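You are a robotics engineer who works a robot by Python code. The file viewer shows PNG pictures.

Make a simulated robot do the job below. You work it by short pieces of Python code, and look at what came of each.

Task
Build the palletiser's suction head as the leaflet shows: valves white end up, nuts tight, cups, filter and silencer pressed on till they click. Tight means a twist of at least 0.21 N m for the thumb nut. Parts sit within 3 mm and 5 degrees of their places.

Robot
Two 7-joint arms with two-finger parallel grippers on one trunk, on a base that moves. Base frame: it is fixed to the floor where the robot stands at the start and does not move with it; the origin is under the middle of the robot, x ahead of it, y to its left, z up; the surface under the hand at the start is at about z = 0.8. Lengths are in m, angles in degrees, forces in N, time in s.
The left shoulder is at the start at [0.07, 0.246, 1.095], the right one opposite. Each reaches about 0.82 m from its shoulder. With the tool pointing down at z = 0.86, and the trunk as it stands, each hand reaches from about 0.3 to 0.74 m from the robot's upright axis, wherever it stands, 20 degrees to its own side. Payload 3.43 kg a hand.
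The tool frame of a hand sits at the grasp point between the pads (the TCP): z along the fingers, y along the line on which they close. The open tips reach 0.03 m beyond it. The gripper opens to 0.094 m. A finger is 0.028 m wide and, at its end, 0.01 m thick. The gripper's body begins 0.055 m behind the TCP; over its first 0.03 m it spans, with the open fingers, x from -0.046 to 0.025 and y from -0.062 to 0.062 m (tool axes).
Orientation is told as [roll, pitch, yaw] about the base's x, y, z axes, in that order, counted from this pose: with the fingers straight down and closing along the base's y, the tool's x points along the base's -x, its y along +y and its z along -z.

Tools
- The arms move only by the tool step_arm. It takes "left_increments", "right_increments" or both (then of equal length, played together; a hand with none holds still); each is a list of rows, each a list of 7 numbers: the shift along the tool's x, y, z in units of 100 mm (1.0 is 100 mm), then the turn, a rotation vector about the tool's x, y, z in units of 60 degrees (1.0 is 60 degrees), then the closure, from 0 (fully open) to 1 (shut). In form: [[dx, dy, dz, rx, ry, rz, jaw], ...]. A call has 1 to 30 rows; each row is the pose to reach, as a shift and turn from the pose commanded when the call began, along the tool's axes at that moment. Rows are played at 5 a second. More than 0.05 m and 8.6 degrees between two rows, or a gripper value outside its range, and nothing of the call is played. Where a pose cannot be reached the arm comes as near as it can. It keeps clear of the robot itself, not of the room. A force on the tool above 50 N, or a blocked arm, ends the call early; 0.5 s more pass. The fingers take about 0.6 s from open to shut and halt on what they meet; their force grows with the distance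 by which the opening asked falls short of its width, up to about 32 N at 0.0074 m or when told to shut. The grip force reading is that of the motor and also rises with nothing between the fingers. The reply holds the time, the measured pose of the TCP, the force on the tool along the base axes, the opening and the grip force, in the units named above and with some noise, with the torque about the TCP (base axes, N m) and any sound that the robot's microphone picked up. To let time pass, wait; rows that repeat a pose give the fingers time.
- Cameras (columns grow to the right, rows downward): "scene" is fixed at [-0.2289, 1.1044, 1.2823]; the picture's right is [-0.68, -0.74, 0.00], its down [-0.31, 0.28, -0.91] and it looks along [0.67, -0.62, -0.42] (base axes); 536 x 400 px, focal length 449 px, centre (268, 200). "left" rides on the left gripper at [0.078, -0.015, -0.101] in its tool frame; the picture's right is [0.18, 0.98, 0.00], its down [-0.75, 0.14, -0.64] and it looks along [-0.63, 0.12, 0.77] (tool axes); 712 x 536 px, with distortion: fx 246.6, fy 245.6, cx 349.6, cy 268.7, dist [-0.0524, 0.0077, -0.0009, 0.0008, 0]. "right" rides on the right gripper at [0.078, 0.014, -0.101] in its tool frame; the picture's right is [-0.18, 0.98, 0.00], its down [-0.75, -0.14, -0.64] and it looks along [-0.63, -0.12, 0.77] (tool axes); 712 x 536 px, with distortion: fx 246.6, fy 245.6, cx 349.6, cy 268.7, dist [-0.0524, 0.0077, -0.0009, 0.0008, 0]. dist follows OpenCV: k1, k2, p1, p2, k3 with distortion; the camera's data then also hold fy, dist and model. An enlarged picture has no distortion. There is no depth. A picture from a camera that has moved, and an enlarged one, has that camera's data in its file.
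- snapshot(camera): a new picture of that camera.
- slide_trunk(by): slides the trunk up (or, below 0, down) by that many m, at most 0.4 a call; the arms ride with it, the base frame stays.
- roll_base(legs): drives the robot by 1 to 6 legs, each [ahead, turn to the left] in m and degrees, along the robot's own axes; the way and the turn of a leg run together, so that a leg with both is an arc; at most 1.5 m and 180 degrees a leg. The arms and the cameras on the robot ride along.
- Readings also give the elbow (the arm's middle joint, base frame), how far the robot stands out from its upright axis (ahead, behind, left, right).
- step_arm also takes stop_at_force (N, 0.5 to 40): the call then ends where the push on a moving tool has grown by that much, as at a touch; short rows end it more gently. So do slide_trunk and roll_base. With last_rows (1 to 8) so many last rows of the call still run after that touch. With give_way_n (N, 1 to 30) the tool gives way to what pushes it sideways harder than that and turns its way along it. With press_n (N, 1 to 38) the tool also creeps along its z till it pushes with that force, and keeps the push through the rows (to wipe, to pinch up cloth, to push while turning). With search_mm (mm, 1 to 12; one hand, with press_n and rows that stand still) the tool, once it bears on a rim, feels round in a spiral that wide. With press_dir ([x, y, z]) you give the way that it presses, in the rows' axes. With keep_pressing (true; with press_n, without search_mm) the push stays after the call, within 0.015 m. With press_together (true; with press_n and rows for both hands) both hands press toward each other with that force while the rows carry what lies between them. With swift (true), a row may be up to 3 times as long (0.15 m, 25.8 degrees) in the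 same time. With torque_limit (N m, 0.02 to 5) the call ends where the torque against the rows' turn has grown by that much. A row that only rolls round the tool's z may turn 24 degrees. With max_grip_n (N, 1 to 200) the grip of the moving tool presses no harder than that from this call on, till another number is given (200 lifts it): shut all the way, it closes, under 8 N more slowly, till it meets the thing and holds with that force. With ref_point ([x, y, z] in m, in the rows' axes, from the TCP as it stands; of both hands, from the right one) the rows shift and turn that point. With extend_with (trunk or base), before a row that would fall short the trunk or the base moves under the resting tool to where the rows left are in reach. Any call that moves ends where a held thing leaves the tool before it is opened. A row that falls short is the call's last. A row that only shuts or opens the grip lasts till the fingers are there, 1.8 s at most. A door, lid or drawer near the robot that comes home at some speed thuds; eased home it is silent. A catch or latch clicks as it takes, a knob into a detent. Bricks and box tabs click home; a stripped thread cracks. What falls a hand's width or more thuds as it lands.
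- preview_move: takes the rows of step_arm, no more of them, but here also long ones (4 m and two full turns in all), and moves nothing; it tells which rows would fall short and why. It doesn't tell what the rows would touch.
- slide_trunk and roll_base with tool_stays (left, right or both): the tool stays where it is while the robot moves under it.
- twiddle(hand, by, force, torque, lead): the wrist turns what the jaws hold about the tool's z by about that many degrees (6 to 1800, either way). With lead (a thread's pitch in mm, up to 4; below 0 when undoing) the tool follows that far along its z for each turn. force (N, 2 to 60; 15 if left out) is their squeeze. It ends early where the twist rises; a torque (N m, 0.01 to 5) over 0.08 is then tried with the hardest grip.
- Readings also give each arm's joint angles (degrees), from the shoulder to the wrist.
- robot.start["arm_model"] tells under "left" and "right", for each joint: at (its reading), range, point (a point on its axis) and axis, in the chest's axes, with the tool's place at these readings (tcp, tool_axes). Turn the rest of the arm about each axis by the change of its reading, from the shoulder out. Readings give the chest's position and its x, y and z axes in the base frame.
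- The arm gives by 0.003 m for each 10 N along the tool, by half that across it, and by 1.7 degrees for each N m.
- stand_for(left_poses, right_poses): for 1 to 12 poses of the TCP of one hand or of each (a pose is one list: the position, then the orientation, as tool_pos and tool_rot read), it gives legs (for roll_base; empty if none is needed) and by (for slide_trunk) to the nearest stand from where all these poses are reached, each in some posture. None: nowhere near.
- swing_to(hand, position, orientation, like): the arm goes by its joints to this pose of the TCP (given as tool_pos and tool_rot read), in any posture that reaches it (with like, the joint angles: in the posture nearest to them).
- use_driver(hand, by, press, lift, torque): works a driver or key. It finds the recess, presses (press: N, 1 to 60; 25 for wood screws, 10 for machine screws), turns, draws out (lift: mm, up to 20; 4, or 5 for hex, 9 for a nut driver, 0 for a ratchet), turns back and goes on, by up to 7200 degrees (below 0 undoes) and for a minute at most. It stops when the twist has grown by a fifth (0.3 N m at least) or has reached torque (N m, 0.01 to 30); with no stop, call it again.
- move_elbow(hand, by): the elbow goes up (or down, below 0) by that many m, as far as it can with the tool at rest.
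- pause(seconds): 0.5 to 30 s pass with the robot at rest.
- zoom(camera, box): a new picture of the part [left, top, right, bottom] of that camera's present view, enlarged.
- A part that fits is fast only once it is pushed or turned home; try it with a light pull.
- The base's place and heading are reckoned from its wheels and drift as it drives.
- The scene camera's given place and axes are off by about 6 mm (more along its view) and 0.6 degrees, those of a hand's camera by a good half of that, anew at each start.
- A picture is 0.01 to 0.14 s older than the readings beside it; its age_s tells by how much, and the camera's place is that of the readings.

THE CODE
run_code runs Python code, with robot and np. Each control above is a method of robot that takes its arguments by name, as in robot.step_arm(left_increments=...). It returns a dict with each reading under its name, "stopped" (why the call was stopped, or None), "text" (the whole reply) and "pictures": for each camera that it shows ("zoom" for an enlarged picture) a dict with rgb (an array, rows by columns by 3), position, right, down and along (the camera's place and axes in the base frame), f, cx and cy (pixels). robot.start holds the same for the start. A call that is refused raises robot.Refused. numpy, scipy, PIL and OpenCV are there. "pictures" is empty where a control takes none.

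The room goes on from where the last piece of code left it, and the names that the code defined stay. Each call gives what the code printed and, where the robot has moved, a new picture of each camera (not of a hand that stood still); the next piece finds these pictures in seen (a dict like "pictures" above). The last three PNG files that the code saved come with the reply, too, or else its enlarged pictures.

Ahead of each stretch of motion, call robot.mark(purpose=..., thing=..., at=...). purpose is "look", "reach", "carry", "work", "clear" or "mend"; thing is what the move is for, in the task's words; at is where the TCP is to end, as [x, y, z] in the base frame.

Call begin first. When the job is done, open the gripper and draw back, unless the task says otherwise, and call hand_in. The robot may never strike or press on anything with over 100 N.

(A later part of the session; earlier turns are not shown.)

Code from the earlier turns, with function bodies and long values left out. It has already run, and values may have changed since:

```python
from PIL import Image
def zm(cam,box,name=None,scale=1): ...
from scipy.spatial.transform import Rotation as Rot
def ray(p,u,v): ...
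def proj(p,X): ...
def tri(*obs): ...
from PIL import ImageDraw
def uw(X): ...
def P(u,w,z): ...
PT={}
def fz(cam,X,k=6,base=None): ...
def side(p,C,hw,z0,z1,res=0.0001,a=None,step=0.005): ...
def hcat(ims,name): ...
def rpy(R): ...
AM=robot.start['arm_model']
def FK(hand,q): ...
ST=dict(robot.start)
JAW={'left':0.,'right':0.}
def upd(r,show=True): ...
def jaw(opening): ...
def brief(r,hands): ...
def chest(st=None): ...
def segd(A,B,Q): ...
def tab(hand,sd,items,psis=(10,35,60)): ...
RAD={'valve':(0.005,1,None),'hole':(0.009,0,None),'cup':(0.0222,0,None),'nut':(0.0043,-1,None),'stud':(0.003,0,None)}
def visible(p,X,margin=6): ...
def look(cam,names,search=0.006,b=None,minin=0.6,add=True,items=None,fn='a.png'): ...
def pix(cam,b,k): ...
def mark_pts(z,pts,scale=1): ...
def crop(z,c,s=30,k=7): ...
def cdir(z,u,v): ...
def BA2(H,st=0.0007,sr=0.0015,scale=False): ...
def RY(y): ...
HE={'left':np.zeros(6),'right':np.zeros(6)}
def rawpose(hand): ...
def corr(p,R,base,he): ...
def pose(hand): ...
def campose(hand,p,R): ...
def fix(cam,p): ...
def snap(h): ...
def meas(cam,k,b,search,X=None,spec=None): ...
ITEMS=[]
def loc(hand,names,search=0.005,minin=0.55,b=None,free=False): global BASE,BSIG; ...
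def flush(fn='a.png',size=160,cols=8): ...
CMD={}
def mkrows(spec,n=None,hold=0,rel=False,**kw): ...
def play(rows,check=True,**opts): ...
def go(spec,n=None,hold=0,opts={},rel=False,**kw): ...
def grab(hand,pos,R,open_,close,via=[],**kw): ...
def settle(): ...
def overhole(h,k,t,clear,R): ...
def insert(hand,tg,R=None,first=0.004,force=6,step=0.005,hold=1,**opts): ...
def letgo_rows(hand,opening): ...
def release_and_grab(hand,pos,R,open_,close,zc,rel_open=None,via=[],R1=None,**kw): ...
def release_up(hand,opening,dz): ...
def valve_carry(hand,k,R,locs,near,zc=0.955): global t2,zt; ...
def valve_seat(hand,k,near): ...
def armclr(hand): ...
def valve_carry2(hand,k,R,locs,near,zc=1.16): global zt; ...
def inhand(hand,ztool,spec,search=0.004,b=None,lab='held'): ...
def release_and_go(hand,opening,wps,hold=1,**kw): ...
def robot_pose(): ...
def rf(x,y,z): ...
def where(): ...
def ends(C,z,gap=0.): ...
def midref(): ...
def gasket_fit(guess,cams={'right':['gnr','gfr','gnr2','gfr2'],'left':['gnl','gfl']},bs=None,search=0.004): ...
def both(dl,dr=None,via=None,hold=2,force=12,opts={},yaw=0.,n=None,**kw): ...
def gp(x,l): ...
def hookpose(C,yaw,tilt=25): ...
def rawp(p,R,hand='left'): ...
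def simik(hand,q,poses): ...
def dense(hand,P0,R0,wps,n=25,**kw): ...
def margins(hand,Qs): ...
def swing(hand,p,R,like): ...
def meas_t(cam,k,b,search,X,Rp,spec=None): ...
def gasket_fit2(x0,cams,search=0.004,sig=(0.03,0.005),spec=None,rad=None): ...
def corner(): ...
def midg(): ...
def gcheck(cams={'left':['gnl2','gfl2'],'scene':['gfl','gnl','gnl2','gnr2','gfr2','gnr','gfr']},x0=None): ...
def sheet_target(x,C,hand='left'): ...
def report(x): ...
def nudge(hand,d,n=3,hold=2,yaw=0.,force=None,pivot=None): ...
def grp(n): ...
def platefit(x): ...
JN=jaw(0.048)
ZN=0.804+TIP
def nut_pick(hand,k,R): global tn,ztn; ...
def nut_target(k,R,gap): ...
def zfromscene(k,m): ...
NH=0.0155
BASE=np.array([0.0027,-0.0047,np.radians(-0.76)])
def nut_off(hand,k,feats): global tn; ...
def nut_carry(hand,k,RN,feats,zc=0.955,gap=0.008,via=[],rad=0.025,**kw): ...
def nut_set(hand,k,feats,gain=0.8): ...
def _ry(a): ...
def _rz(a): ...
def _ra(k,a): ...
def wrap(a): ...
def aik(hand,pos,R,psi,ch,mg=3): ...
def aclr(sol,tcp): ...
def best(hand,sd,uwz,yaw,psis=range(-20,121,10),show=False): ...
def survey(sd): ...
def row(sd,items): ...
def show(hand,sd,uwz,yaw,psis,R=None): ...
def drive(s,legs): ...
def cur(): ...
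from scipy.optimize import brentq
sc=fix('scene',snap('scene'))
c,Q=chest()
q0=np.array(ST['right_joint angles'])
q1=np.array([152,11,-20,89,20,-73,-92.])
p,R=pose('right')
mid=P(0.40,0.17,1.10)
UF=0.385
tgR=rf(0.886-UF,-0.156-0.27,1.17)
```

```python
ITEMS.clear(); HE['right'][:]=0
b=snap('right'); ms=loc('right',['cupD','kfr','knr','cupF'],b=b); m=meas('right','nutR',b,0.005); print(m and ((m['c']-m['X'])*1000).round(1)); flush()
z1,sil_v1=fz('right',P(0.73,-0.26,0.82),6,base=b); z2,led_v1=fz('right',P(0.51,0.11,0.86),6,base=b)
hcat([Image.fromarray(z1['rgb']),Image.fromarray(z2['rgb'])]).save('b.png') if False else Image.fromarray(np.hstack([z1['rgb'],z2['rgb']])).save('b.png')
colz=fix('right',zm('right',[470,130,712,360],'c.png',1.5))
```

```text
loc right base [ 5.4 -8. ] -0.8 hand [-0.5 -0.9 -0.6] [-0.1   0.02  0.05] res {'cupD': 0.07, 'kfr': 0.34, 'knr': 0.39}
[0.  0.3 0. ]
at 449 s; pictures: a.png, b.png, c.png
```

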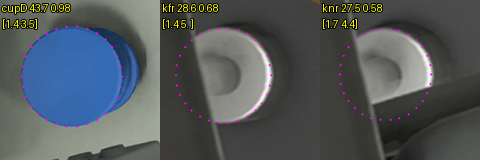

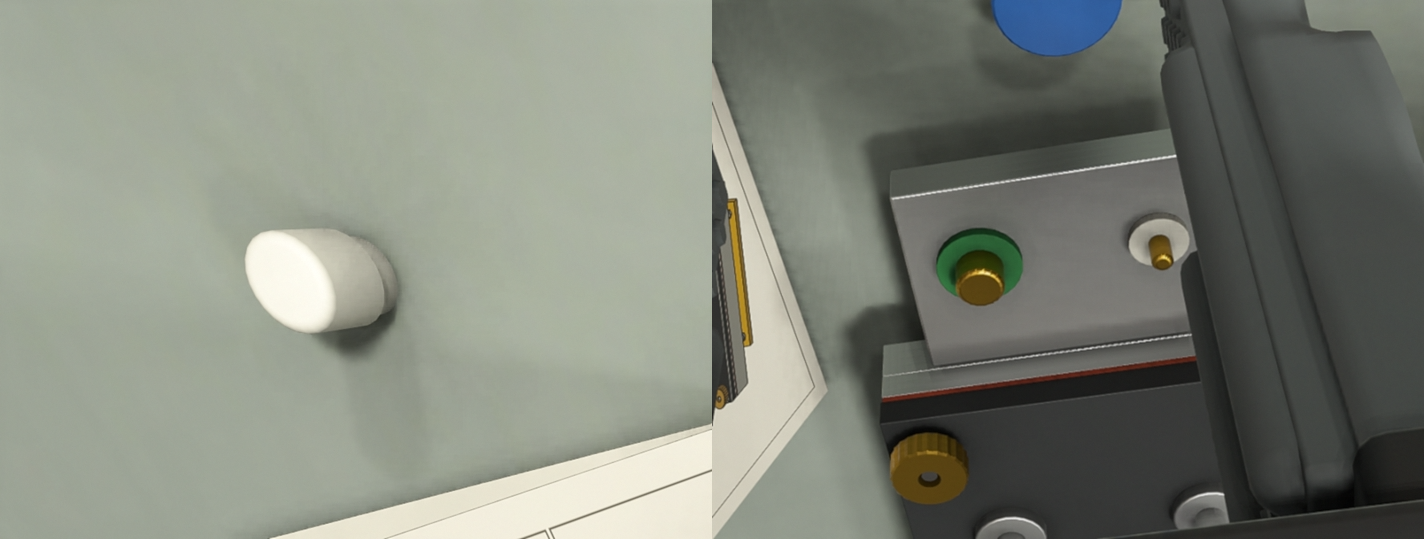

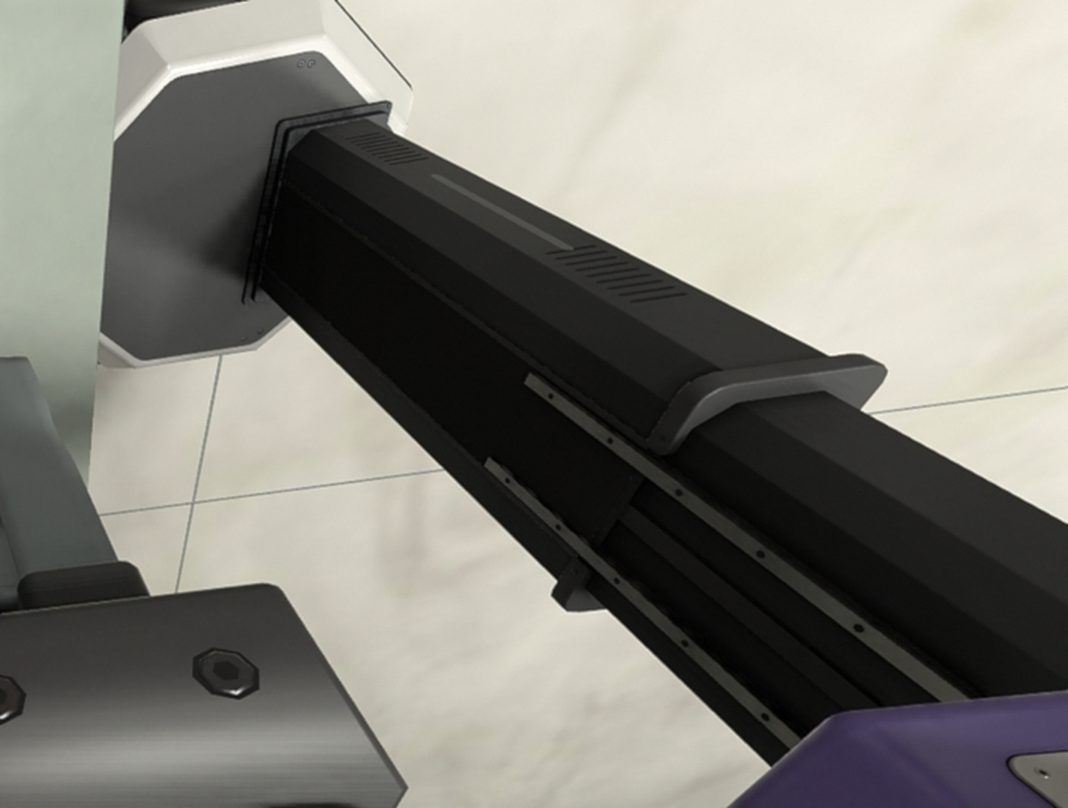

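```python
s,h=where()
def sym(pa,pb):
    (o,d1),(o2,d2)=ray(colz,pa[0]/1.5,pa[1]/1.5),ray(colz,pb[0]/1.5,pb[1]/1.5); o=uw(o); d1=uw(d1); d2=uw(d2)
    f=lambda z: (o+d1*(z-o[2])/d1[2])[1]+(o+d2*(z-o[2])/d2[2])[1]-2*s[1]
    z=brentq(f,0,1.2); return (o+d1*(z-o[2])/d1[2]-[s[0],s[1],0]).round(3),(o+d2*(z-o[2])/d2[2]-[s[0],s[1],0]).round(3)
print('rails',sym((529,378),(489,464))); print('collar tips',sym((662,452),(566,609))); print('foot',sym((277,124),(245,303)))
```

```text
stand [0.012  0.2675 1.2555] heading -0.03
rails (array([-0.053, -0.046,  0.714]), array([-0.055,  0.046,  0.714]))
collar tips (array([-0.031, -0.081,  0.853]), array([-0.037,  0.081,  0.853]))
foot (array([-0.046, -0.121,  0.257]), array([-0.051,  0.121,  0.257]))
at 449 s; pictures: none, as the robot has not moved
```

```python
UF=0.368
def roll_to(u):
    s=cur(); r=upd(robot.roll_base(legs=[[float(u-s[0]),0.]]),False); brief(r,[]); CMD.clear(); settle(); where(); return r
robot.mark(purpose='reach',thing='last two thumb nuts',at=[float(x) for x in P(0.87,-0.156,1.17)])
r=roll_to(UF)
print(uw(pose('right')[0]),uw(pose('left')[0]))
```

```text
t=451.4 stopped=None chest [0.29, 0.3506, 1.2549] 
stand [0.3615 0.2708 1.255 ] heading 0.12
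[ 0.8628 -0.154   1.169 ] [0.8997 0.5264 1.    ]
at 452 s; pictures: scene, right, left
```

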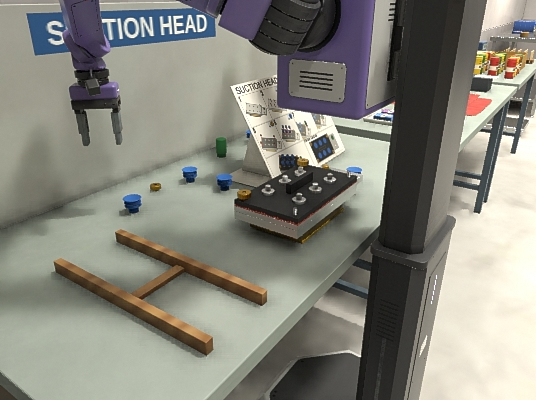

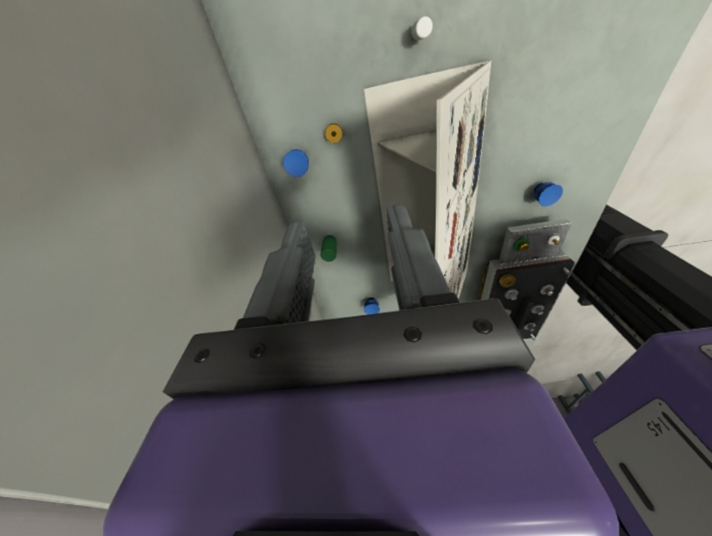

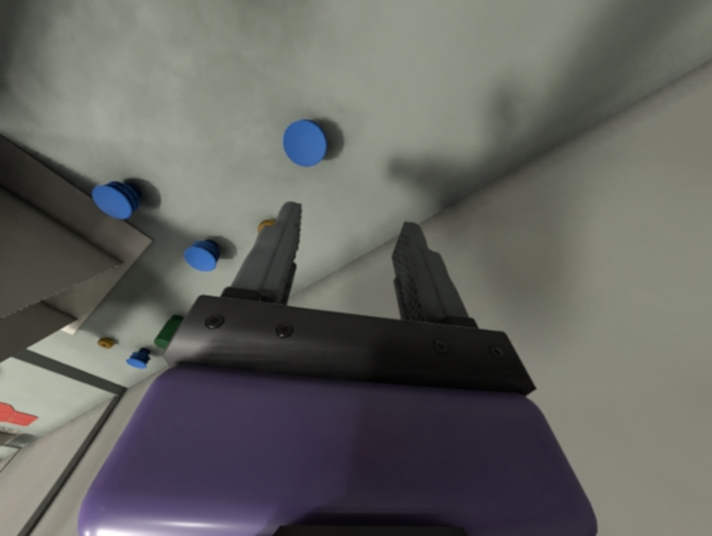

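```python
ITEMS.clear(); b_prev=b; 
bl=snap('left'); loc('left',['cupA','cupB','cupC'],search=0.012,free=True,b=bl); where()
b=snap('right'); loc('right',['cupE','cupD','cupB','nutR','knr'],search=0.006,b=b); where()
for cam,k,bb in(('right','nut4',b),('right','cupE',b),('left','nut3',bl)):
    m=meas(cam,k,bb,0.005); print(k,m and (((m['c']-m['X'])*1000).round(1),round(m['inl'],2)))
flush()
z1,sil_v2=fz('right',P(0.73,-0.26,0.82),6,base=b); z2,led_v2=fz('right',P(0.51,0.11,0.86),6,base=b)
Image.fromarray(np.hstack([z1['rgb'],z2['rgb']])).save('b.png')
bf=fix('right',b); im=Image.fromarray(b['rgb']).resize((1424,1072),Image.LANCZOS); d=ImageDraw.Draw(im)
for w in np.linspace(-0.2,0.215,12):
    uv=proj(bf,P(0.776,w,1.072))*2+0.5; d.ellipse([uv[0]-2,uv[1]-2,uv[0]+2,uv[1]+2],fill=(255,0,0))
im.crop((500,0,1200,700)).save('c.png')
```

```text
loc left base [ 3.  -9.7] -0.9 hand [-0.  -0.  -0.3] [ 0.02 -0.   -0.  ] res {'cupA': 0.02, 'cupB': 0.14, 'cupC': 0.13}
stand [0.3588 0.2699 1.255 ] heading 0.02
loc right base [  3.6 -12.4] -0.9 hand [ 0.4 -1.   0.2] [-0.07 -0.03  0.05] res {'cupE': 0.61, 'cupD': 0.43, 'cupB': 0.41, 'nutR': 0.15, 'knr': 0.24}
stand [0.3588 0.2671 1.255 ] heading 0.02
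nut4 (array([-0.2,  0.4,  0. ]), np.float64(1.0))
cupE (array([-0.6,  0.3,  0. ]), np.float64(0.94))
nut3 (array([-2.7, -3.9,  0. ]), np.float64(0.09))
at 452 s; pictures: a.png, b.png, c.png
```

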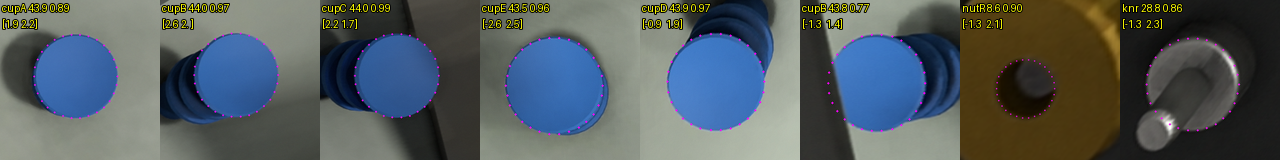

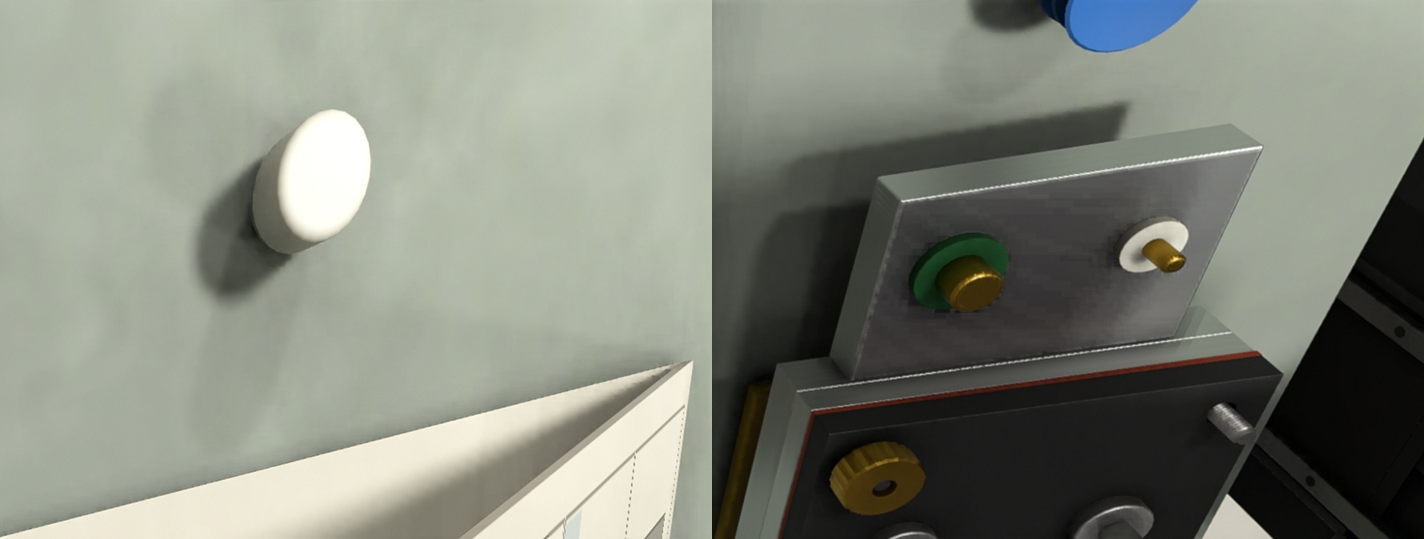

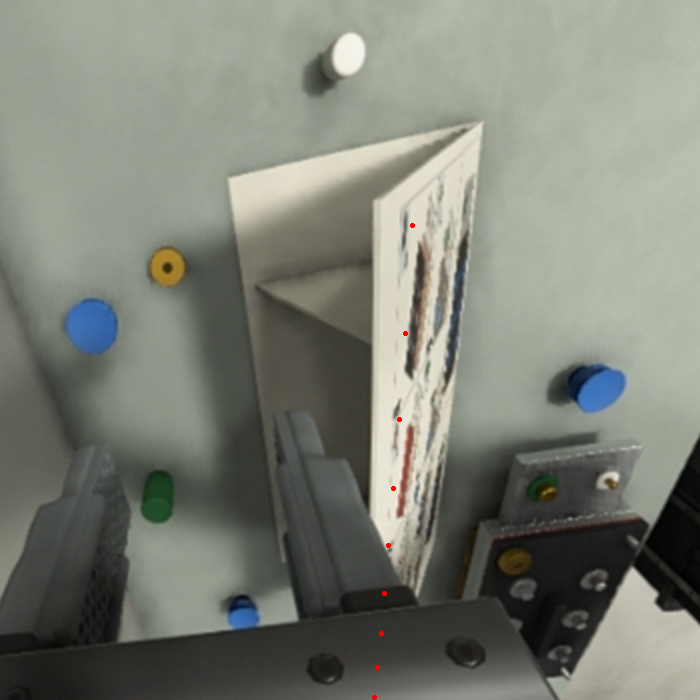

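```python
bp=dict(b_prev,**{k:led_v1[k] for k in('position','right','down','along')})
Image.fromarray(np.hstack([np.array(Image.fromarray(b_prev['rgb'][170:210,30:70]).resize((400,400),Image.LANCZOS)),np.array(Image.fromarray(b['rgb'][80:120,420:460]).resize((400,400),Image.LANCZOS))])).save('a.png')
X,e=tri((bp,49,190),(bf,440,100)); print('corner',uw(X).round(4),e)
X,e=tri((bp,49,190),(bf,437,100)); print('corner back',uw(X).round(4),e)
X,e=tri((bp,270,108),(bf,491,61)); print('foot corner',uw(X).round(4),e)
sc=fix('scene',snap('scene')); z=fix('scene',zm('scene',[215,60,295,120],'b.png',1.5))
```

```text
corner [ 0.7842 -0.2079  1.0612] [np.float64(0.2), np.float64(0.2)]
corner back [ 0.786  -0.2079  1.0599] [np.float64(0.4), np.float64(0.4)]
foot corner [ 0.6328 -0.2107  0.7999] [np.float64(0.4), np.float64(0.4)]
at 452 s; pictures: a.png, b.png
```

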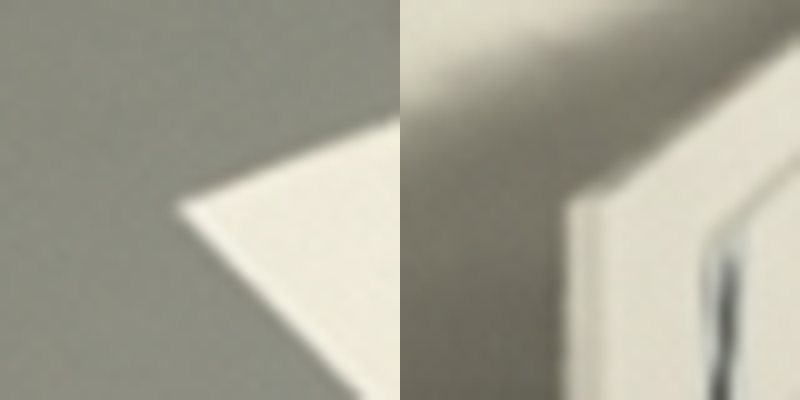

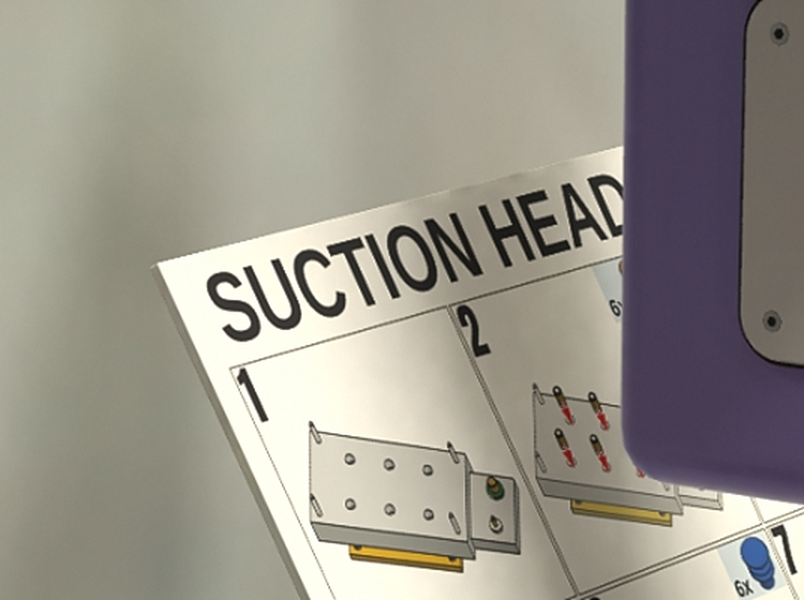

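```python
LEAF=np.array([P(0.634+(0.787-0.634)*s,w,0.80+(1.061-0.80)*s) for s in np.linspace(0,1,20) for w in np.linspace(-0.21,0.21,43)])
for nm,v1_,v2_,p1,p2 in (('sil top',sil_v1,sil_v2,(290,281),(325,176)),('green top',led_v1,led_v2,(980-712,285),(978-712,291)),('white top',led_v1,led_v2,(1162-712,261),(1175-712,262)),('green collar',led_v1,led_v2,(979-712,266),(960-712,272)),('white collar',led_v1,led_v2,(1159-712,241),(1154-712,246))):
    X,e=tri((v1_,*p1),(v2_,*p2)); print(nm,uw(X).round(4),e)
def pathclr(hand,Qs):
    c,Q=chest(); o=[]
    for q in Qs:
        t,R,pts=FK(hand,q); pts=np.array([corr(Q@x+c,np.eye(3),BASE,np.zeros(6))[0] for x in pts]); o.append(min(segd(pts[3],pts[5],LEAF),segd(pts[1],pts[3],LEAF)))
    print('  arm-axis clearance to leaflet: min',round(min(o),3),'end',round(o[-1],3))
n4,n3=PT['nut4'],PT['nut3']
p,R=pose('right'); wR=[(np.array([n4[0],n4[1],1.12]),RY(90)),(np.array([n4[0],n4[1],ZN]),RY(90))]
Qs=simik('right',ST['right_joint angles'],dense('right',p,R,wR)); margins('right',Qs); pathclr('right',Qs)
p,R=pose('left'); wL=[(np.array([n3[0],n3[1],0.92]),RY(-20)),(np.array([n3[0],n3[1],ZN]),RY(-20))]
Qs=simik('left',ST['left_joint angles'],dense('left',p,R,wL)); margins('left',Qs); pathclr('left',Qs)
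```

```text
sil top [ 0.741  -0.263   0.8369] [np.float64(0.4), np.float64(0.4)]
green top [0.5415 0.1087 0.8649] [np.float64(0.2), np.float64(0.2)]
white top [0.4759 0.1083 0.8656] [np.float64(0.3), np.float64(0.3)]
green collar [0.5416 0.1088 0.8534] [np.float64(0.3), np.float64(0.3)]
white collar [0.4755 0.1088 0.8539] [np.float64(0.1), np.float64(0.1)]
  end [ 104.   17.   -9.   72.   19.  -37. -107.] psi -6 margins [ 17.  31. 125.  52. 141.  93.  65.] min|q6| 37.0
  arm-axis clearance to leaflet: min 0.061 end 0.061
  end [ 95.   6.  34.  68. -42. -50.  37.] psi 38 margins [ 49.  29. 112.  51. 120.  98. 133.] min|q6| 50.0
  arm-axis clearance to leaflet: min 0.207 end 0.209
at 452 s; pictures: none, as the robot has not moved
```

```python
PT['sil']=P(0.741,-0.263,0.837); PT['gn']=P(0.5416,0.1088,0.8535); PT['wn']=P(0.4757,0.1087,0.8535)
hR=np.array([n4[0],n4[1],0.885]); hL=np.array([n3[0],n3[1],0.885])
robot.mark(purpose='reach',thing='thumb nuts',at=[float(x) for x in (n4[0],n4[1],ZN)])
r=go({'right':[(np.array([n4[0],n4[1],1.11]),RY(90),JN),(hR,RY(90),JN)],'left':[(np.array([n3[0],n3[1],0.93]),RY(-30),JN),(hL,RY(-30),JN)]},rel=True,hold=2,acc=0.01)
armclr('right'); pathclr('right',[ST['right_joint angles']])
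ITEMS.clear()
b=snap('right'); loc('right',['nut4','cupE'],b=b); bl=snap('left'); loc('left',['nut3','cupB','cupC'],b=bl); flush()
print((pose('right')[0]-hR)*1000,(pose('left')[0]-hL)*1000)
```

```text
t=455.1 stopped=None
 right: pos [0.9001, 0.0645, 0.8855] rot [0.0, 0.0, 103.7] F [-0.3, 0.6, -0.3] T [0.0, -0.01, -0.01] open 0.0483 grip 0.0 q [112.9, 16.2, -11.6, 78.3, 18.2, -39.4, -105.8] elbow [0.6914, 0.1056, 1.3394]
 left: pos [0.7968, 0.5845, 0.8839] rot [-0.3, 0.0, -16.3] F [0.9, -0.3, 0.0] T [0.01, 0.03, 0.01] open 0.0484 grip 0.1 q [102.0, 8.8, 36.2, 74.5, -41.6, -54.3, 30.2] elbow [0.5692, 0.7008, 1.2911] chest [0.2876, 0.3508, 1.2571] {'left_mean force': [0.05, -0.1, -0.1], 'right_mean force': [0.33, 0.21, -0.28], "left joints allow a turn about the tool's z of": [220.0, -180.0], "right joints allow a turn about the tool's z of": [300.0, -110.0]}
right psi -5 elbow [ 0.699 -0.049  1.338] leaflet clearance of axis 0.094
  arm-axis clearance to leaflet: min 0.089 end 0.089
loc right base [  4.3 -12.8] -0.91 hand [ 0.4 -0.2 -0. ] [-0.   -0.   -0.01] res {'nut4': 0.06, 'cupE': 0.13}
loc left base [  3.9 -10.6] -0.79 hand [-0.3  0.9 -0.3] [ 0.02 -0.   -0.02] res {'nut3': 0.13, 'cupB': 0.17}
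[1.3302 3.0731 0.4921] [-0.7281  1.3349 -1.4058]
at 455 s; pictures: scene, right, left, a.png
```

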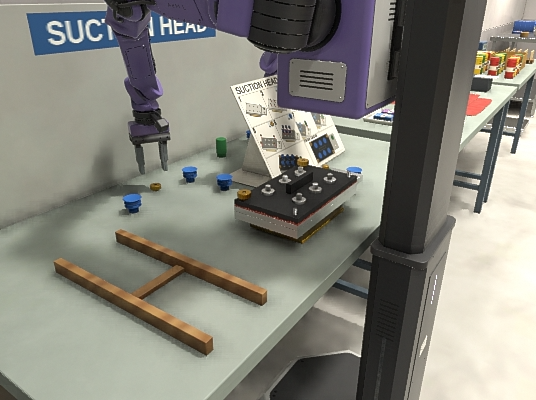

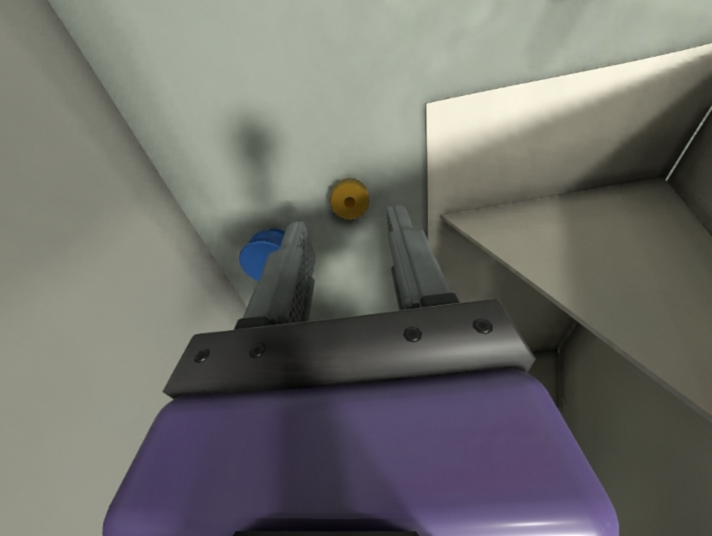

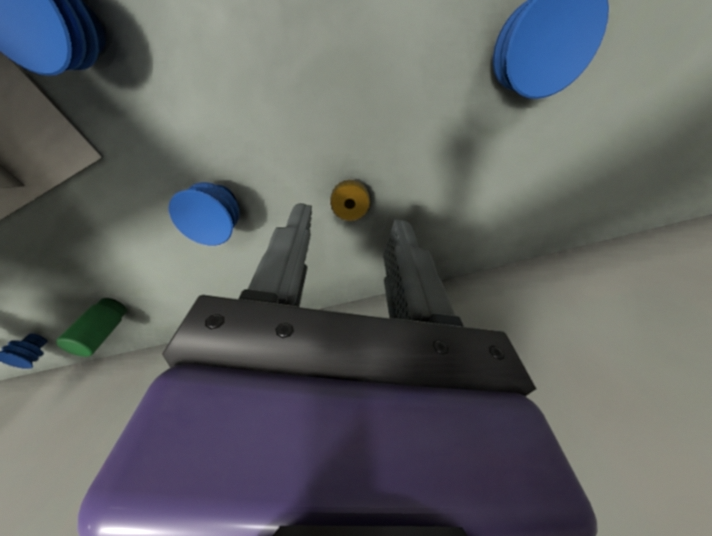

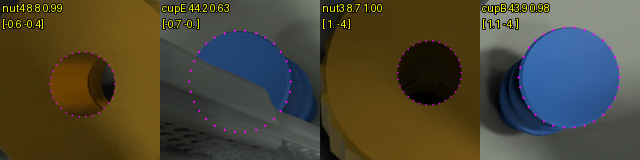

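```python
def fframe(hand,q):
    m=AM[hand]; R=np.eye(3); R0=np.eye(3)
    for i in range(5):
        a=np.array(m['axis'][i]); a/=np.linalg.norm(a); R=R@Rot.from_rotvec(a*np.radians(q[i]-m['at'][i])).as_matrix(); R0=R0@Rot.from_rotvec(a*np.radians(-m['at'][i])).as_matrix()
    c,Q=chest(); t,_,pts=FK(hand,q); Wm,Rm=corr(Q@pts[5]+c,Q@R@R0.T,BASE,np.zeros(6)); return Wm,Rm
p,R=pose('right'); qe=simik('right',ST['right_joint angles'],dense('right',p,R,[(np.array([n4[0],n4[1],ZN]),RY(90))]))[-1]
Wm,Rm=fframe('right',qe); edge=np.array([P(0.787,w,1.061) for w in np.linspace(-0.21,0.05,27)]); loc_=(edge-Wm)@Rm
for l in loc_[4:16]: print(l.round(3),np.hypot(l[0],l[1]).round(3))
z=zm('scene',[95,10,205,125]); zf=fix('scene',z); Wl,Rl=fframe('left',ST['left_joint angles'])
print('view dir in left forearm frame',(((Wl-zf['position'])/np.linalg.norm(Wl-zf['position']))@Rl).round(2))
im=Image.fromarray(z['rgb']).resize((1072,800),Image.LANCZOS); d=ImageDraw.Draw(im)
for s in (0,0.04,0.08,0.12,0.16):
    pts=[proj(zf,Wl+Rl@[0.04*a,0.04*b_,s])*2+0.5 for a,b_ in((1,1),(1,-1),(-1,-1),(-1,1),(1,1))]
    for i,col in enumerate(('red','green','yellow','cyan')): d.line([tuple(pts[i]),tuple(pts[i+1])],fill=col)
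im.save('a.png'); zm('scene',[235,40,305,110],'b.png',1.5)
```

```text
[-0.039 -0.065  0.075] 0.076
[-0.045 -0.057  0.077] 0.072
[-0.05  -0.048  0.08 ] 0.069
[-0.055 -0.04   0.082] 0.068
[-0.06  -0.032  0.084] 0.068
[-0.066 -0.024  0.087] 0.07
[-0.071 -0.016  0.089] 0.073
[-0.076 -0.008  0.091] 0.076
[-0.081  0.001  0.094] 0.081
[-0.087  0.009  0.096] 0.087
[-0.092  0.017  0.099] 0.093
[-0.097  0.025  0.101] 0.1
view dir in left forearm frame [ 0.55 -0.04 -0.83]
at 455 s; pictures: a.png, b.png
```

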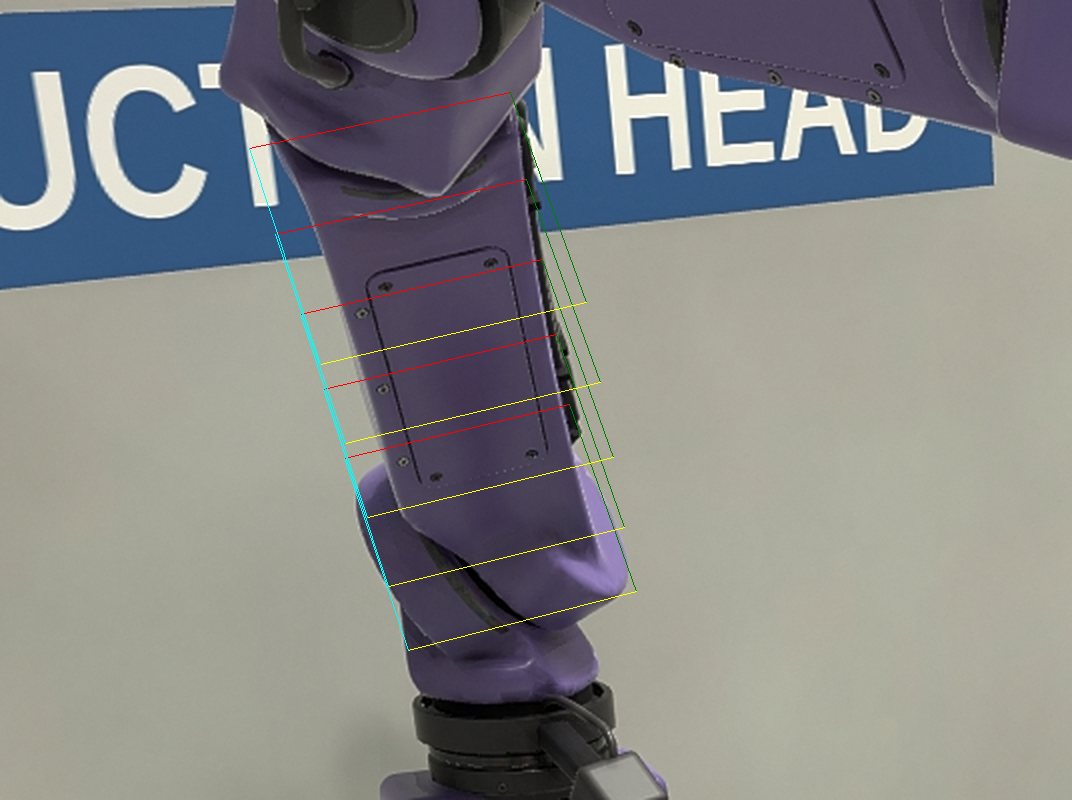

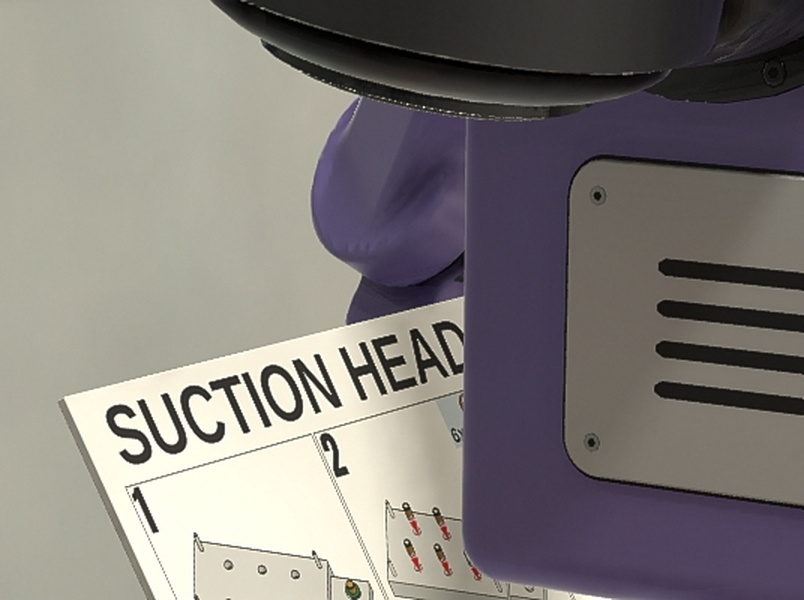

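```python
def merge(*rs):
    out={}; [out.update(r) for r in rs]; n=max(len(v) for v in out.values())
    return {k:v+[v[-1]]*(n-len(v)) for k,v in out.items()}
BH={}
def own(hand,feats,b=None,**kw):
    """localise one hand, keep its own base estimate"""
    global BASE
    if hand in BH: BASE=BH[hand].copy()
    ms=loc(hand,feats,b=b,**kw); BH[hand]=BASE.copy(); return ms
def use(hand):
    global BASE
    BASE=BH[hand].copy()
def grabrows(hand,pos,R,open_,close,n=None,via=[],**kw):
    rows=mkrows({hand:via+[(pos,R,jaw(open_))]},n=n,rel=True,**kw); rr=rows[hand+'_increments']; rr+=[rr[-1][:6]+[jaw(open_)],rr[-1][:6]+[jaw(close)],rr[-1][:6]+[jaw(close)]]; return rows
ITEMS.clear()
own('right',['nut4','cupE'],b=b,free=True); rR=grabrows('right',np.array([n4[0],n4[1],ZN]),RY(90),0.046,0.024,n=6,acc=0.008); print(np.round(rR['right_increments'][-1],3))
own('left',['nut3','cupB'],b=bl,free=True); rL=grabrows('left',np.array([n3[0],n3[1],ZN]),RY(-30),0.046,0.024,n=6,acc=0.008); print(np.round(rL['left_increments'][-1],3))
r=play(merge(rR,rL))
ZT={};TN={}
for h,n in(('right',n4),('left',n3)):
    use(h); print(h,'off',((pose(h)[0]-[n[0],n[1],ZN])*1000).round(1)); ZT[h]=pose(h)[0][2]-0.8139; TN[h]=inhand(h,ZT[h],RAD['nut'])
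flush()
```

```text
loc right base [  5.4 -12. ] -1.03 hand [ 0. -0.  0.] [ 0. -0. -0.] res {'nut4': 0.01, 'cupE': 0.01}
[-0.004  0.009  0.519 -0.     0.    -0.002  0.745]
loc left base [ 3.1 -8.4] -0.98 hand [-0.   0.  -0.2] [ 0. -0. -0.] res {'nut3': 0.03, 'cupB': 0.04}
[-0.011 -0.009  0.501 -0.005 -0.    -0.001  0.745]
t=457.9 stopped=None
 right: pos [0.8991, 0.0666, 0.8329] rot [0.2, 0.0, 103.7] F [0.0, 0.2, 0.4] T [-0.03, -0.01, -0.01] open 0.0293 grip 18.9 q [103.6, 17.4, -8.6, 71.6, 17.6, -36.9, -106.4] elbow [0.7033, 0.1048, 1.2906]
 left: pos [0.7979, 0.5841, 0.8358] rot [0.1, 0.0, -16.3] F [-0.3, 0.1, -0.3] T [-0.02, 0.03, 0.0] open 0.0293 grip 18.5 q [94.8, 5.8, 34.6, 67.7, -42.8, -50.8, 28.0] elbow [0.5766, 0.6875, 1.257] chest [0.2876, 0.3508, 1.2571] {'left_mean force': [0.07, 0.06, 0.22], 'right_mean force': [0.04, -0.26, 0.47], "left joints allow a turn about the tool's z of": [210.0, -180.0], "right joints allow a turn about the tool's z of": [300.0, -110.0]}
right off [ 0.   1.9 -0.7]
held [-0.49 -0.39 19.04] dia 8.84 0.94
left off [0.4 1.  2. ]
held [-1.88 -0.25 21.74] dia 8.84 1.0
at 458 s; pictures: scene, right, left, a.png
```

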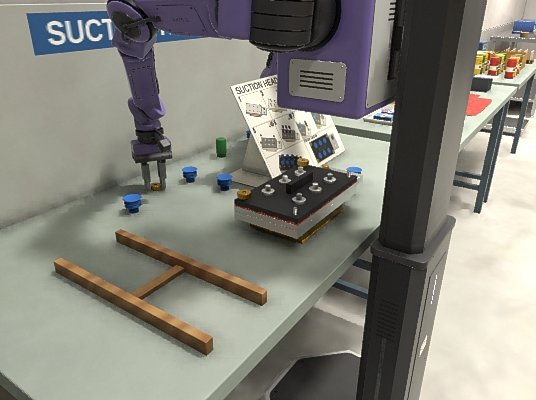

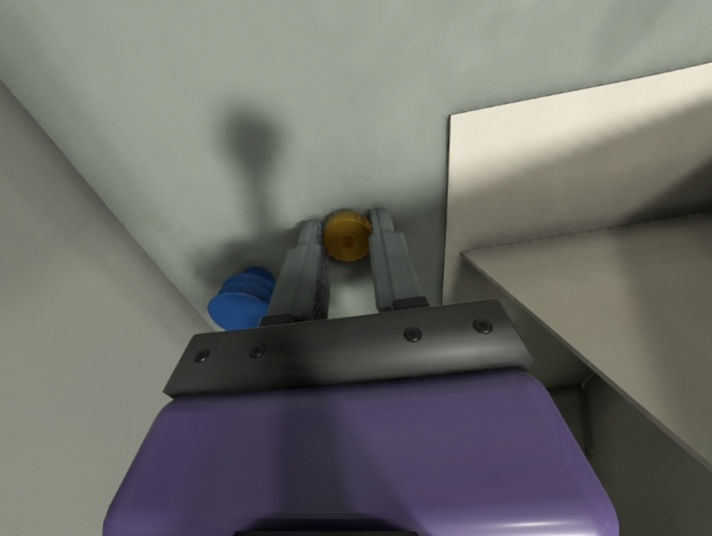

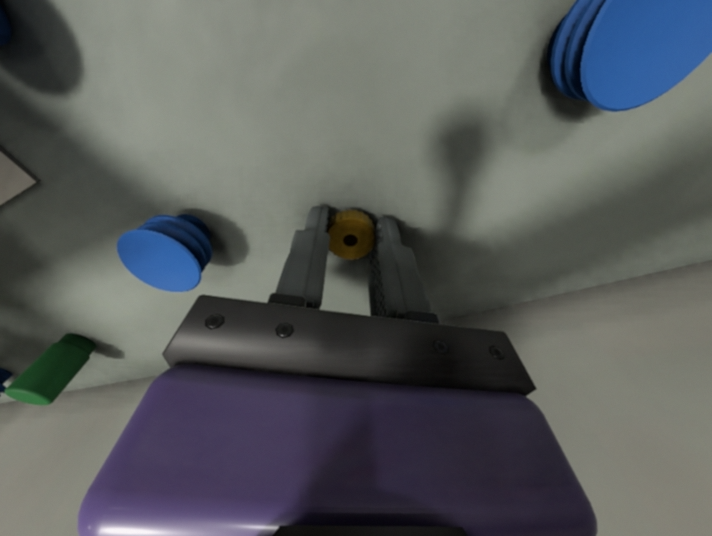

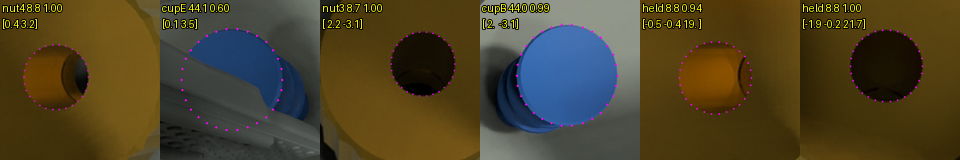

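```python
del PT['nut3'],PT['nut4']; UN=0.14
use('right'); s=cur(); dU=s[0]-UN
p,R=pose('right'); wR=[(p+[0,0,0.335],R,JAW['right'])]
pl,Rl=pose('left'); wL=[(pl+[0,0,0.10],Rl,JAW['left']),(P(0.4446+dU+0.02,0.4235,0.965),RY(-30),JAW['left'])]
Qs=simik('right',ST['right_joint angles'],dense('right',p,R,[w[:2] for w in wR])); margins('right',Qs); pathclr('right',Qs)
Qs=simik('left',ST['left_joint angles'],dense('left',pl,Rl,[w[:2] for w in wL])); margins('left',Qs)
robot.mark(purpose='carry',thing='thumb nuts',at=[float(x) for x in P(0.4446,0.1755,0.92)])
r=go({'right':wR,'left':wL},rel=True)
assert pose('right')[0][2]>1.15 and ST['right_opening']>0.026 and ST['left_opening']>0.026
r=roll_to(UN)
ITEMS.clear(); BH.clear(); own('left',['knl','knm','kfl','kfm','knr','snl'],search=0.012,free=True); where(); own('right',['cupD','cupF'],search=0.006); where(); flush()
print(uw(pose('right')[0]),uw(pose('left')[0]))
```

```text
end [149.  10. -19.  85.  23. -74. -92.] psi -2 margins [ 21.  33. 128.  56. 141.  90.  66.] min|q6| 37.0
  arm-axis clearance to leaflet: min 0.062 end 0.313
  end [140.  11.  22. 137. -65. -27.  58.] psi 24 margins [ 30.  29. 111.   7.  99. 109. 114.] min|q6| 27.0
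t=460.9 stopped=None
 right: pos [0.8958, 0.0628, 1.1663] rot [0.0, 0.0, 103.7] F [0.1, 0.3, -1.3] T [-0.03, 0.02, 0.01] open 0.0293 grip 19.4 q [149.5, 9.3, -20.0, 86.0, 23.2, -73.4, -92.7] elbow [0.5934, 0.1136, 1.4865]
 left: pos [0.5668, 0.5784, 0.9633] rot [0.1, 0.0, -16.3] F [-0.8, 0.2, -1.2] T [-0.01, -0.02, 0.0] open 0.0293 grip 19.0 q [139.4, 12.3, 22.5, 136.6, -66.5, -28.5, 59.7] elbow [0.4846, 0.7042, 1.4523] chest [0.2893, 0.3501, 1.2546] {"left joints allow a turn about the tool's z of": [250.0, -200.0], "right joints allow a turn about the tool's z of": [280.0, -130.0]}
t=463.0 stopped=None chest [0.0724, 0.2975, 1.2551] 
stand [0.1395 0.2684 1.2552] heading 0.29
loc left base [  2.7 -10.3] -0.83 hand [-0.   0.  -1.1] [0.04 0.01 0.  ] res {'knl': 0.19, 'knm': 0.12, 'knr': 0.24, 'snl': 0.2}
stand [0.1373 0.2693 1.2552] heading 0.49
loc right base [  3.4 -11.5] -0.75 hand [ 0.6 -0.9 -0.7] [-0.08 -0.07  0.02] res {'cupD': 0.41}
stand [0.1378 0.2676 1.2552] heading 0.57
[ 0.6649 -0.152   1.1669] [0.4614 0.426  0.9633]
at 464 s; pictures: scene, right, left, a.png
```

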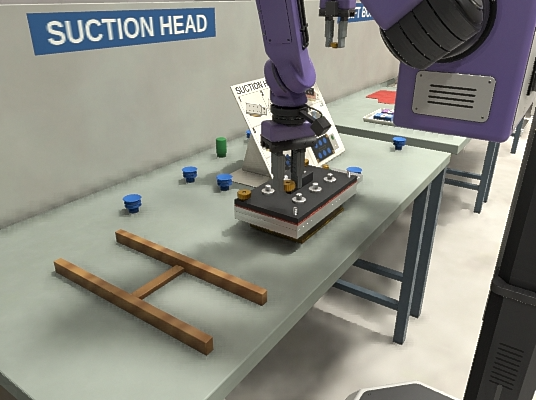

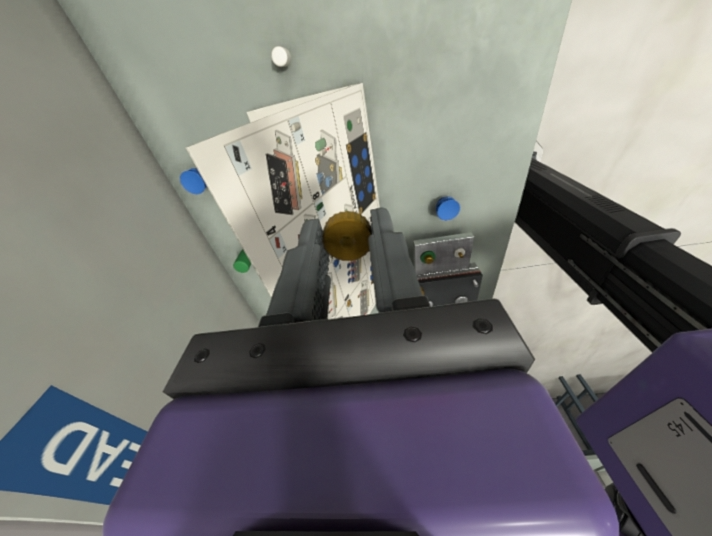

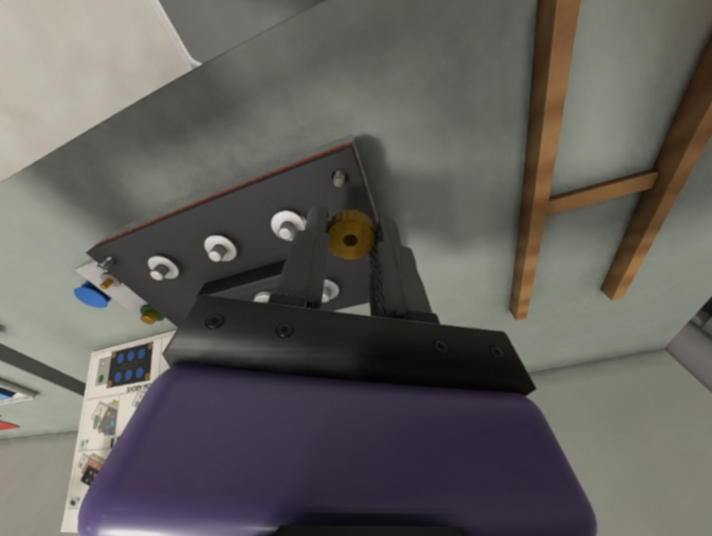

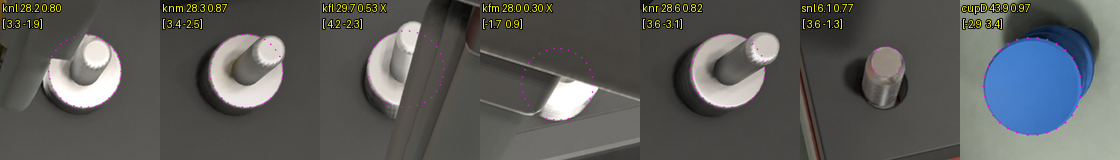

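```python
print(NH)
def ntg(hand,k,R,gap): return PT[k]+[0,0,gap]-R@(TN[hand]+[0,0,NH])
use('right'); p,R=pose('right')
for yaw in (30,60,90):
    tg=ntg('right','snr',RY(yaw),0.008); wps=[(np.array([tg[0],tg[1],0.975]),RY(yaw)),(tg,RY(yaw)),(tg-[0,0,0.022],RY(yaw))]
    Qs=simik('right',ST['right_joint angles'],dense('right',p,R,wps,n=40,rad=0.025)); margins('right',Qs); pathclr('right',Qs)
print(Qs[::4].round(0))
use('left'); p,R=pose('left'); tg=ntg('left','snl',RY(-30),0.008)
Qs=simik('left',ST['left_joint angles'],dense('left',p,R,[(tg,RY(-30)),(tg-[0,0,0.022],RY(-30))])); margins('left',Qs)
X=p+R@TN['left']; z,zf=fz('scene',X); side(zf,X,0.03,X[2]-0.025,X[2]+0.015,0.0001).save('c.png'); print(X)
```

```text
0.0155
  end [141. -28.  23. 130.  59.  -7. -49.] psi -6 margins [  9.  -7. 120.   8. 105.  91.  79.] min|q6| 7.0
  arm-axis clearance to leaflet: min 0.304 end 0.317
  end [141. -26.  24. 130.  45.  -6. -67.] psi -4 margins [ 10.  -4. 120.   8. 117.  91.  79.] min|q6| 6.0
  arm-axis clearance to leaflet: min 0.304 end 0.317
  end [140. -25.  24. 130.  32.  -5. -85.] psi -2 margins [ 10.  -2. 120.   8. 130.  91.  78.] min|q6| 5.0
  arm-axis clearance to leaflet: min 0.304 end 0.317
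[[150.   9. -20.  87.  23. -73. -93.]
 [152.   7. -19.  92.  23. -69. -93.]
 [155.   3. -17. 103.  22. -61. -94.]
 [158.  -1. -13. 114.  22. -52. -93.]
 [159.  -5.  -7. 123.  23. -44. -92.]
 [160.  -9.   1. 129.  26. -36. -90.]
 [159. -13.  10. 134.  28. -28. -87.]
 [158. -18.  20. 136.  32. -21. -84.]
 [152. -23.  27. 135.  34. -14. -81.]
 [142. -25.  24. 131.  33.  -6. -84.]]
  end [133.  -1.  19. 135. -90. -15.  80.] psi 15 margins [ 30.  22. 124.   7.  74. 136.  92.] min|q6| 15.0
[0.3569 0.518  0.9416]
at 464 s; pictures: c.png
```

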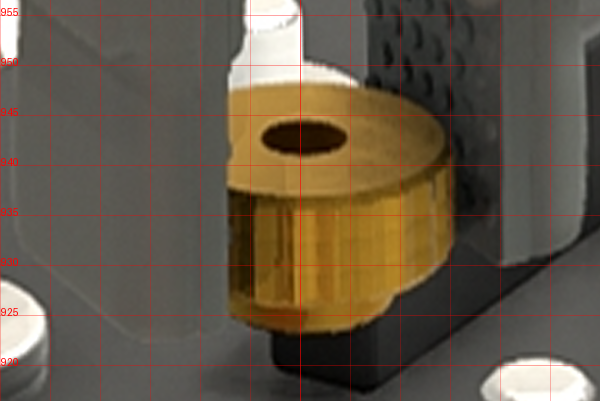

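```python
ZT['left']=0.0208; TN['left']=inhand('left',ZT['left'],RAD['nut'])
use('right'); RR=RY(30); tg=ntg('right','snr',RR,0.008); top=np.array([tg[0],tg[1],1.0])
sols=aik('right',*rawp(top,RR,'right'),40,chest()); print([s_[0].round(0) for s_ in sols]); q1=[s_[0] for s_ in sols if s_[0][5]<0 and s_[0][0]>0][0]
c,Q=chest(); q0=np.array(ST['right_joint angles']); pth=[]
for s in np.linspace(0,1,9):
    t,R_,pts=FK('right',q0+(q1-q0)*s); pth.append(uw(Q@t+c)); print(round(s,2),uw(Q@t+c).round(3),'tool z',(Q@R_)[:,2].round(2))
assert min(x[2] for x in pth)>0.985 and max(x[0] for x in pth)<0.69
robot.mark(purpose='carry',thing='thumb nuts',at=[float(x) for x in ntg('right','snr',RR,-0.007)])
r=swing('right',top,RR,q1); settle()
ITEMS.clear(); HE['right'][:]=0; own('right',['knr','knm','knl','snr','kfr'],search=0.008,free=True); TN['right']=inhand('right',ZT['right'],RAD['nut']); flush()
```

```text
held [-1.32 -0.35 20.8 ] dia 8.85 0.96
[array([ 135.,   18.,   40.,  137.,   93.,   47., -130.]), array([135.,  18.,  40., 137., -62., -47.,  75.])]
0.0 [ 0.67  -0.137  1.167] tool z [-0. -0. -1.]
0.12 [ 0.648 -0.1    1.118] tool z [-0.1  -0.07 -0.99]
0.25 [ 0.624 -0.062  1.078] tool z [-0.16 -0.13 -0.98]
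0.38 [ 0.598 -0.022  1.047] tool z [-0.18 -0.19 -0.97]
0.5 [0.572 0.018 1.023] tool z [-0.16 -0.23 -0.96]
0.62 [0.544 0.06  1.007] tool z [-0.12 -0.23 -0.97]
0.75 [0.514 0.103 0.998] tool z [-0.07 -0.19 -0.98]
0.88 [0.481 0.146 0.996] tool z [-0.02 -0.11 -0.99]
1.0 [0.444 0.187 1.001] tool z [-0.  0. -1.]
t=466.8 stopped=None
 right: pos [0.3907, 0.2821, 1.0007] rot [-0.2, 0.1, 43.7] F [-0.7, -0.3, -0.5] T [-0.04, 0.0, 0.0] open 0.0293 grip 18.8 q [137.9, 15.0, 39.1, 136.8, -59.5, -43.5, 72.0] elbow [0.4172, 0.0742, 1.4506] chest [0.0739, 0.2986, 1.255] 
loc right base [  3.9 -13. ] -0.98 hand [ 0.  -0.  -0.6] [-0.02  0.01 -0.  ] res {'knm': 0.08, 'knl': 0.06, 'snr': 0.1, 'kfr': 0.09}
held [-0.31 -0.38 19.04] dia 8.82 1.0
at 467 s; pictures: scene, right, a.png
```

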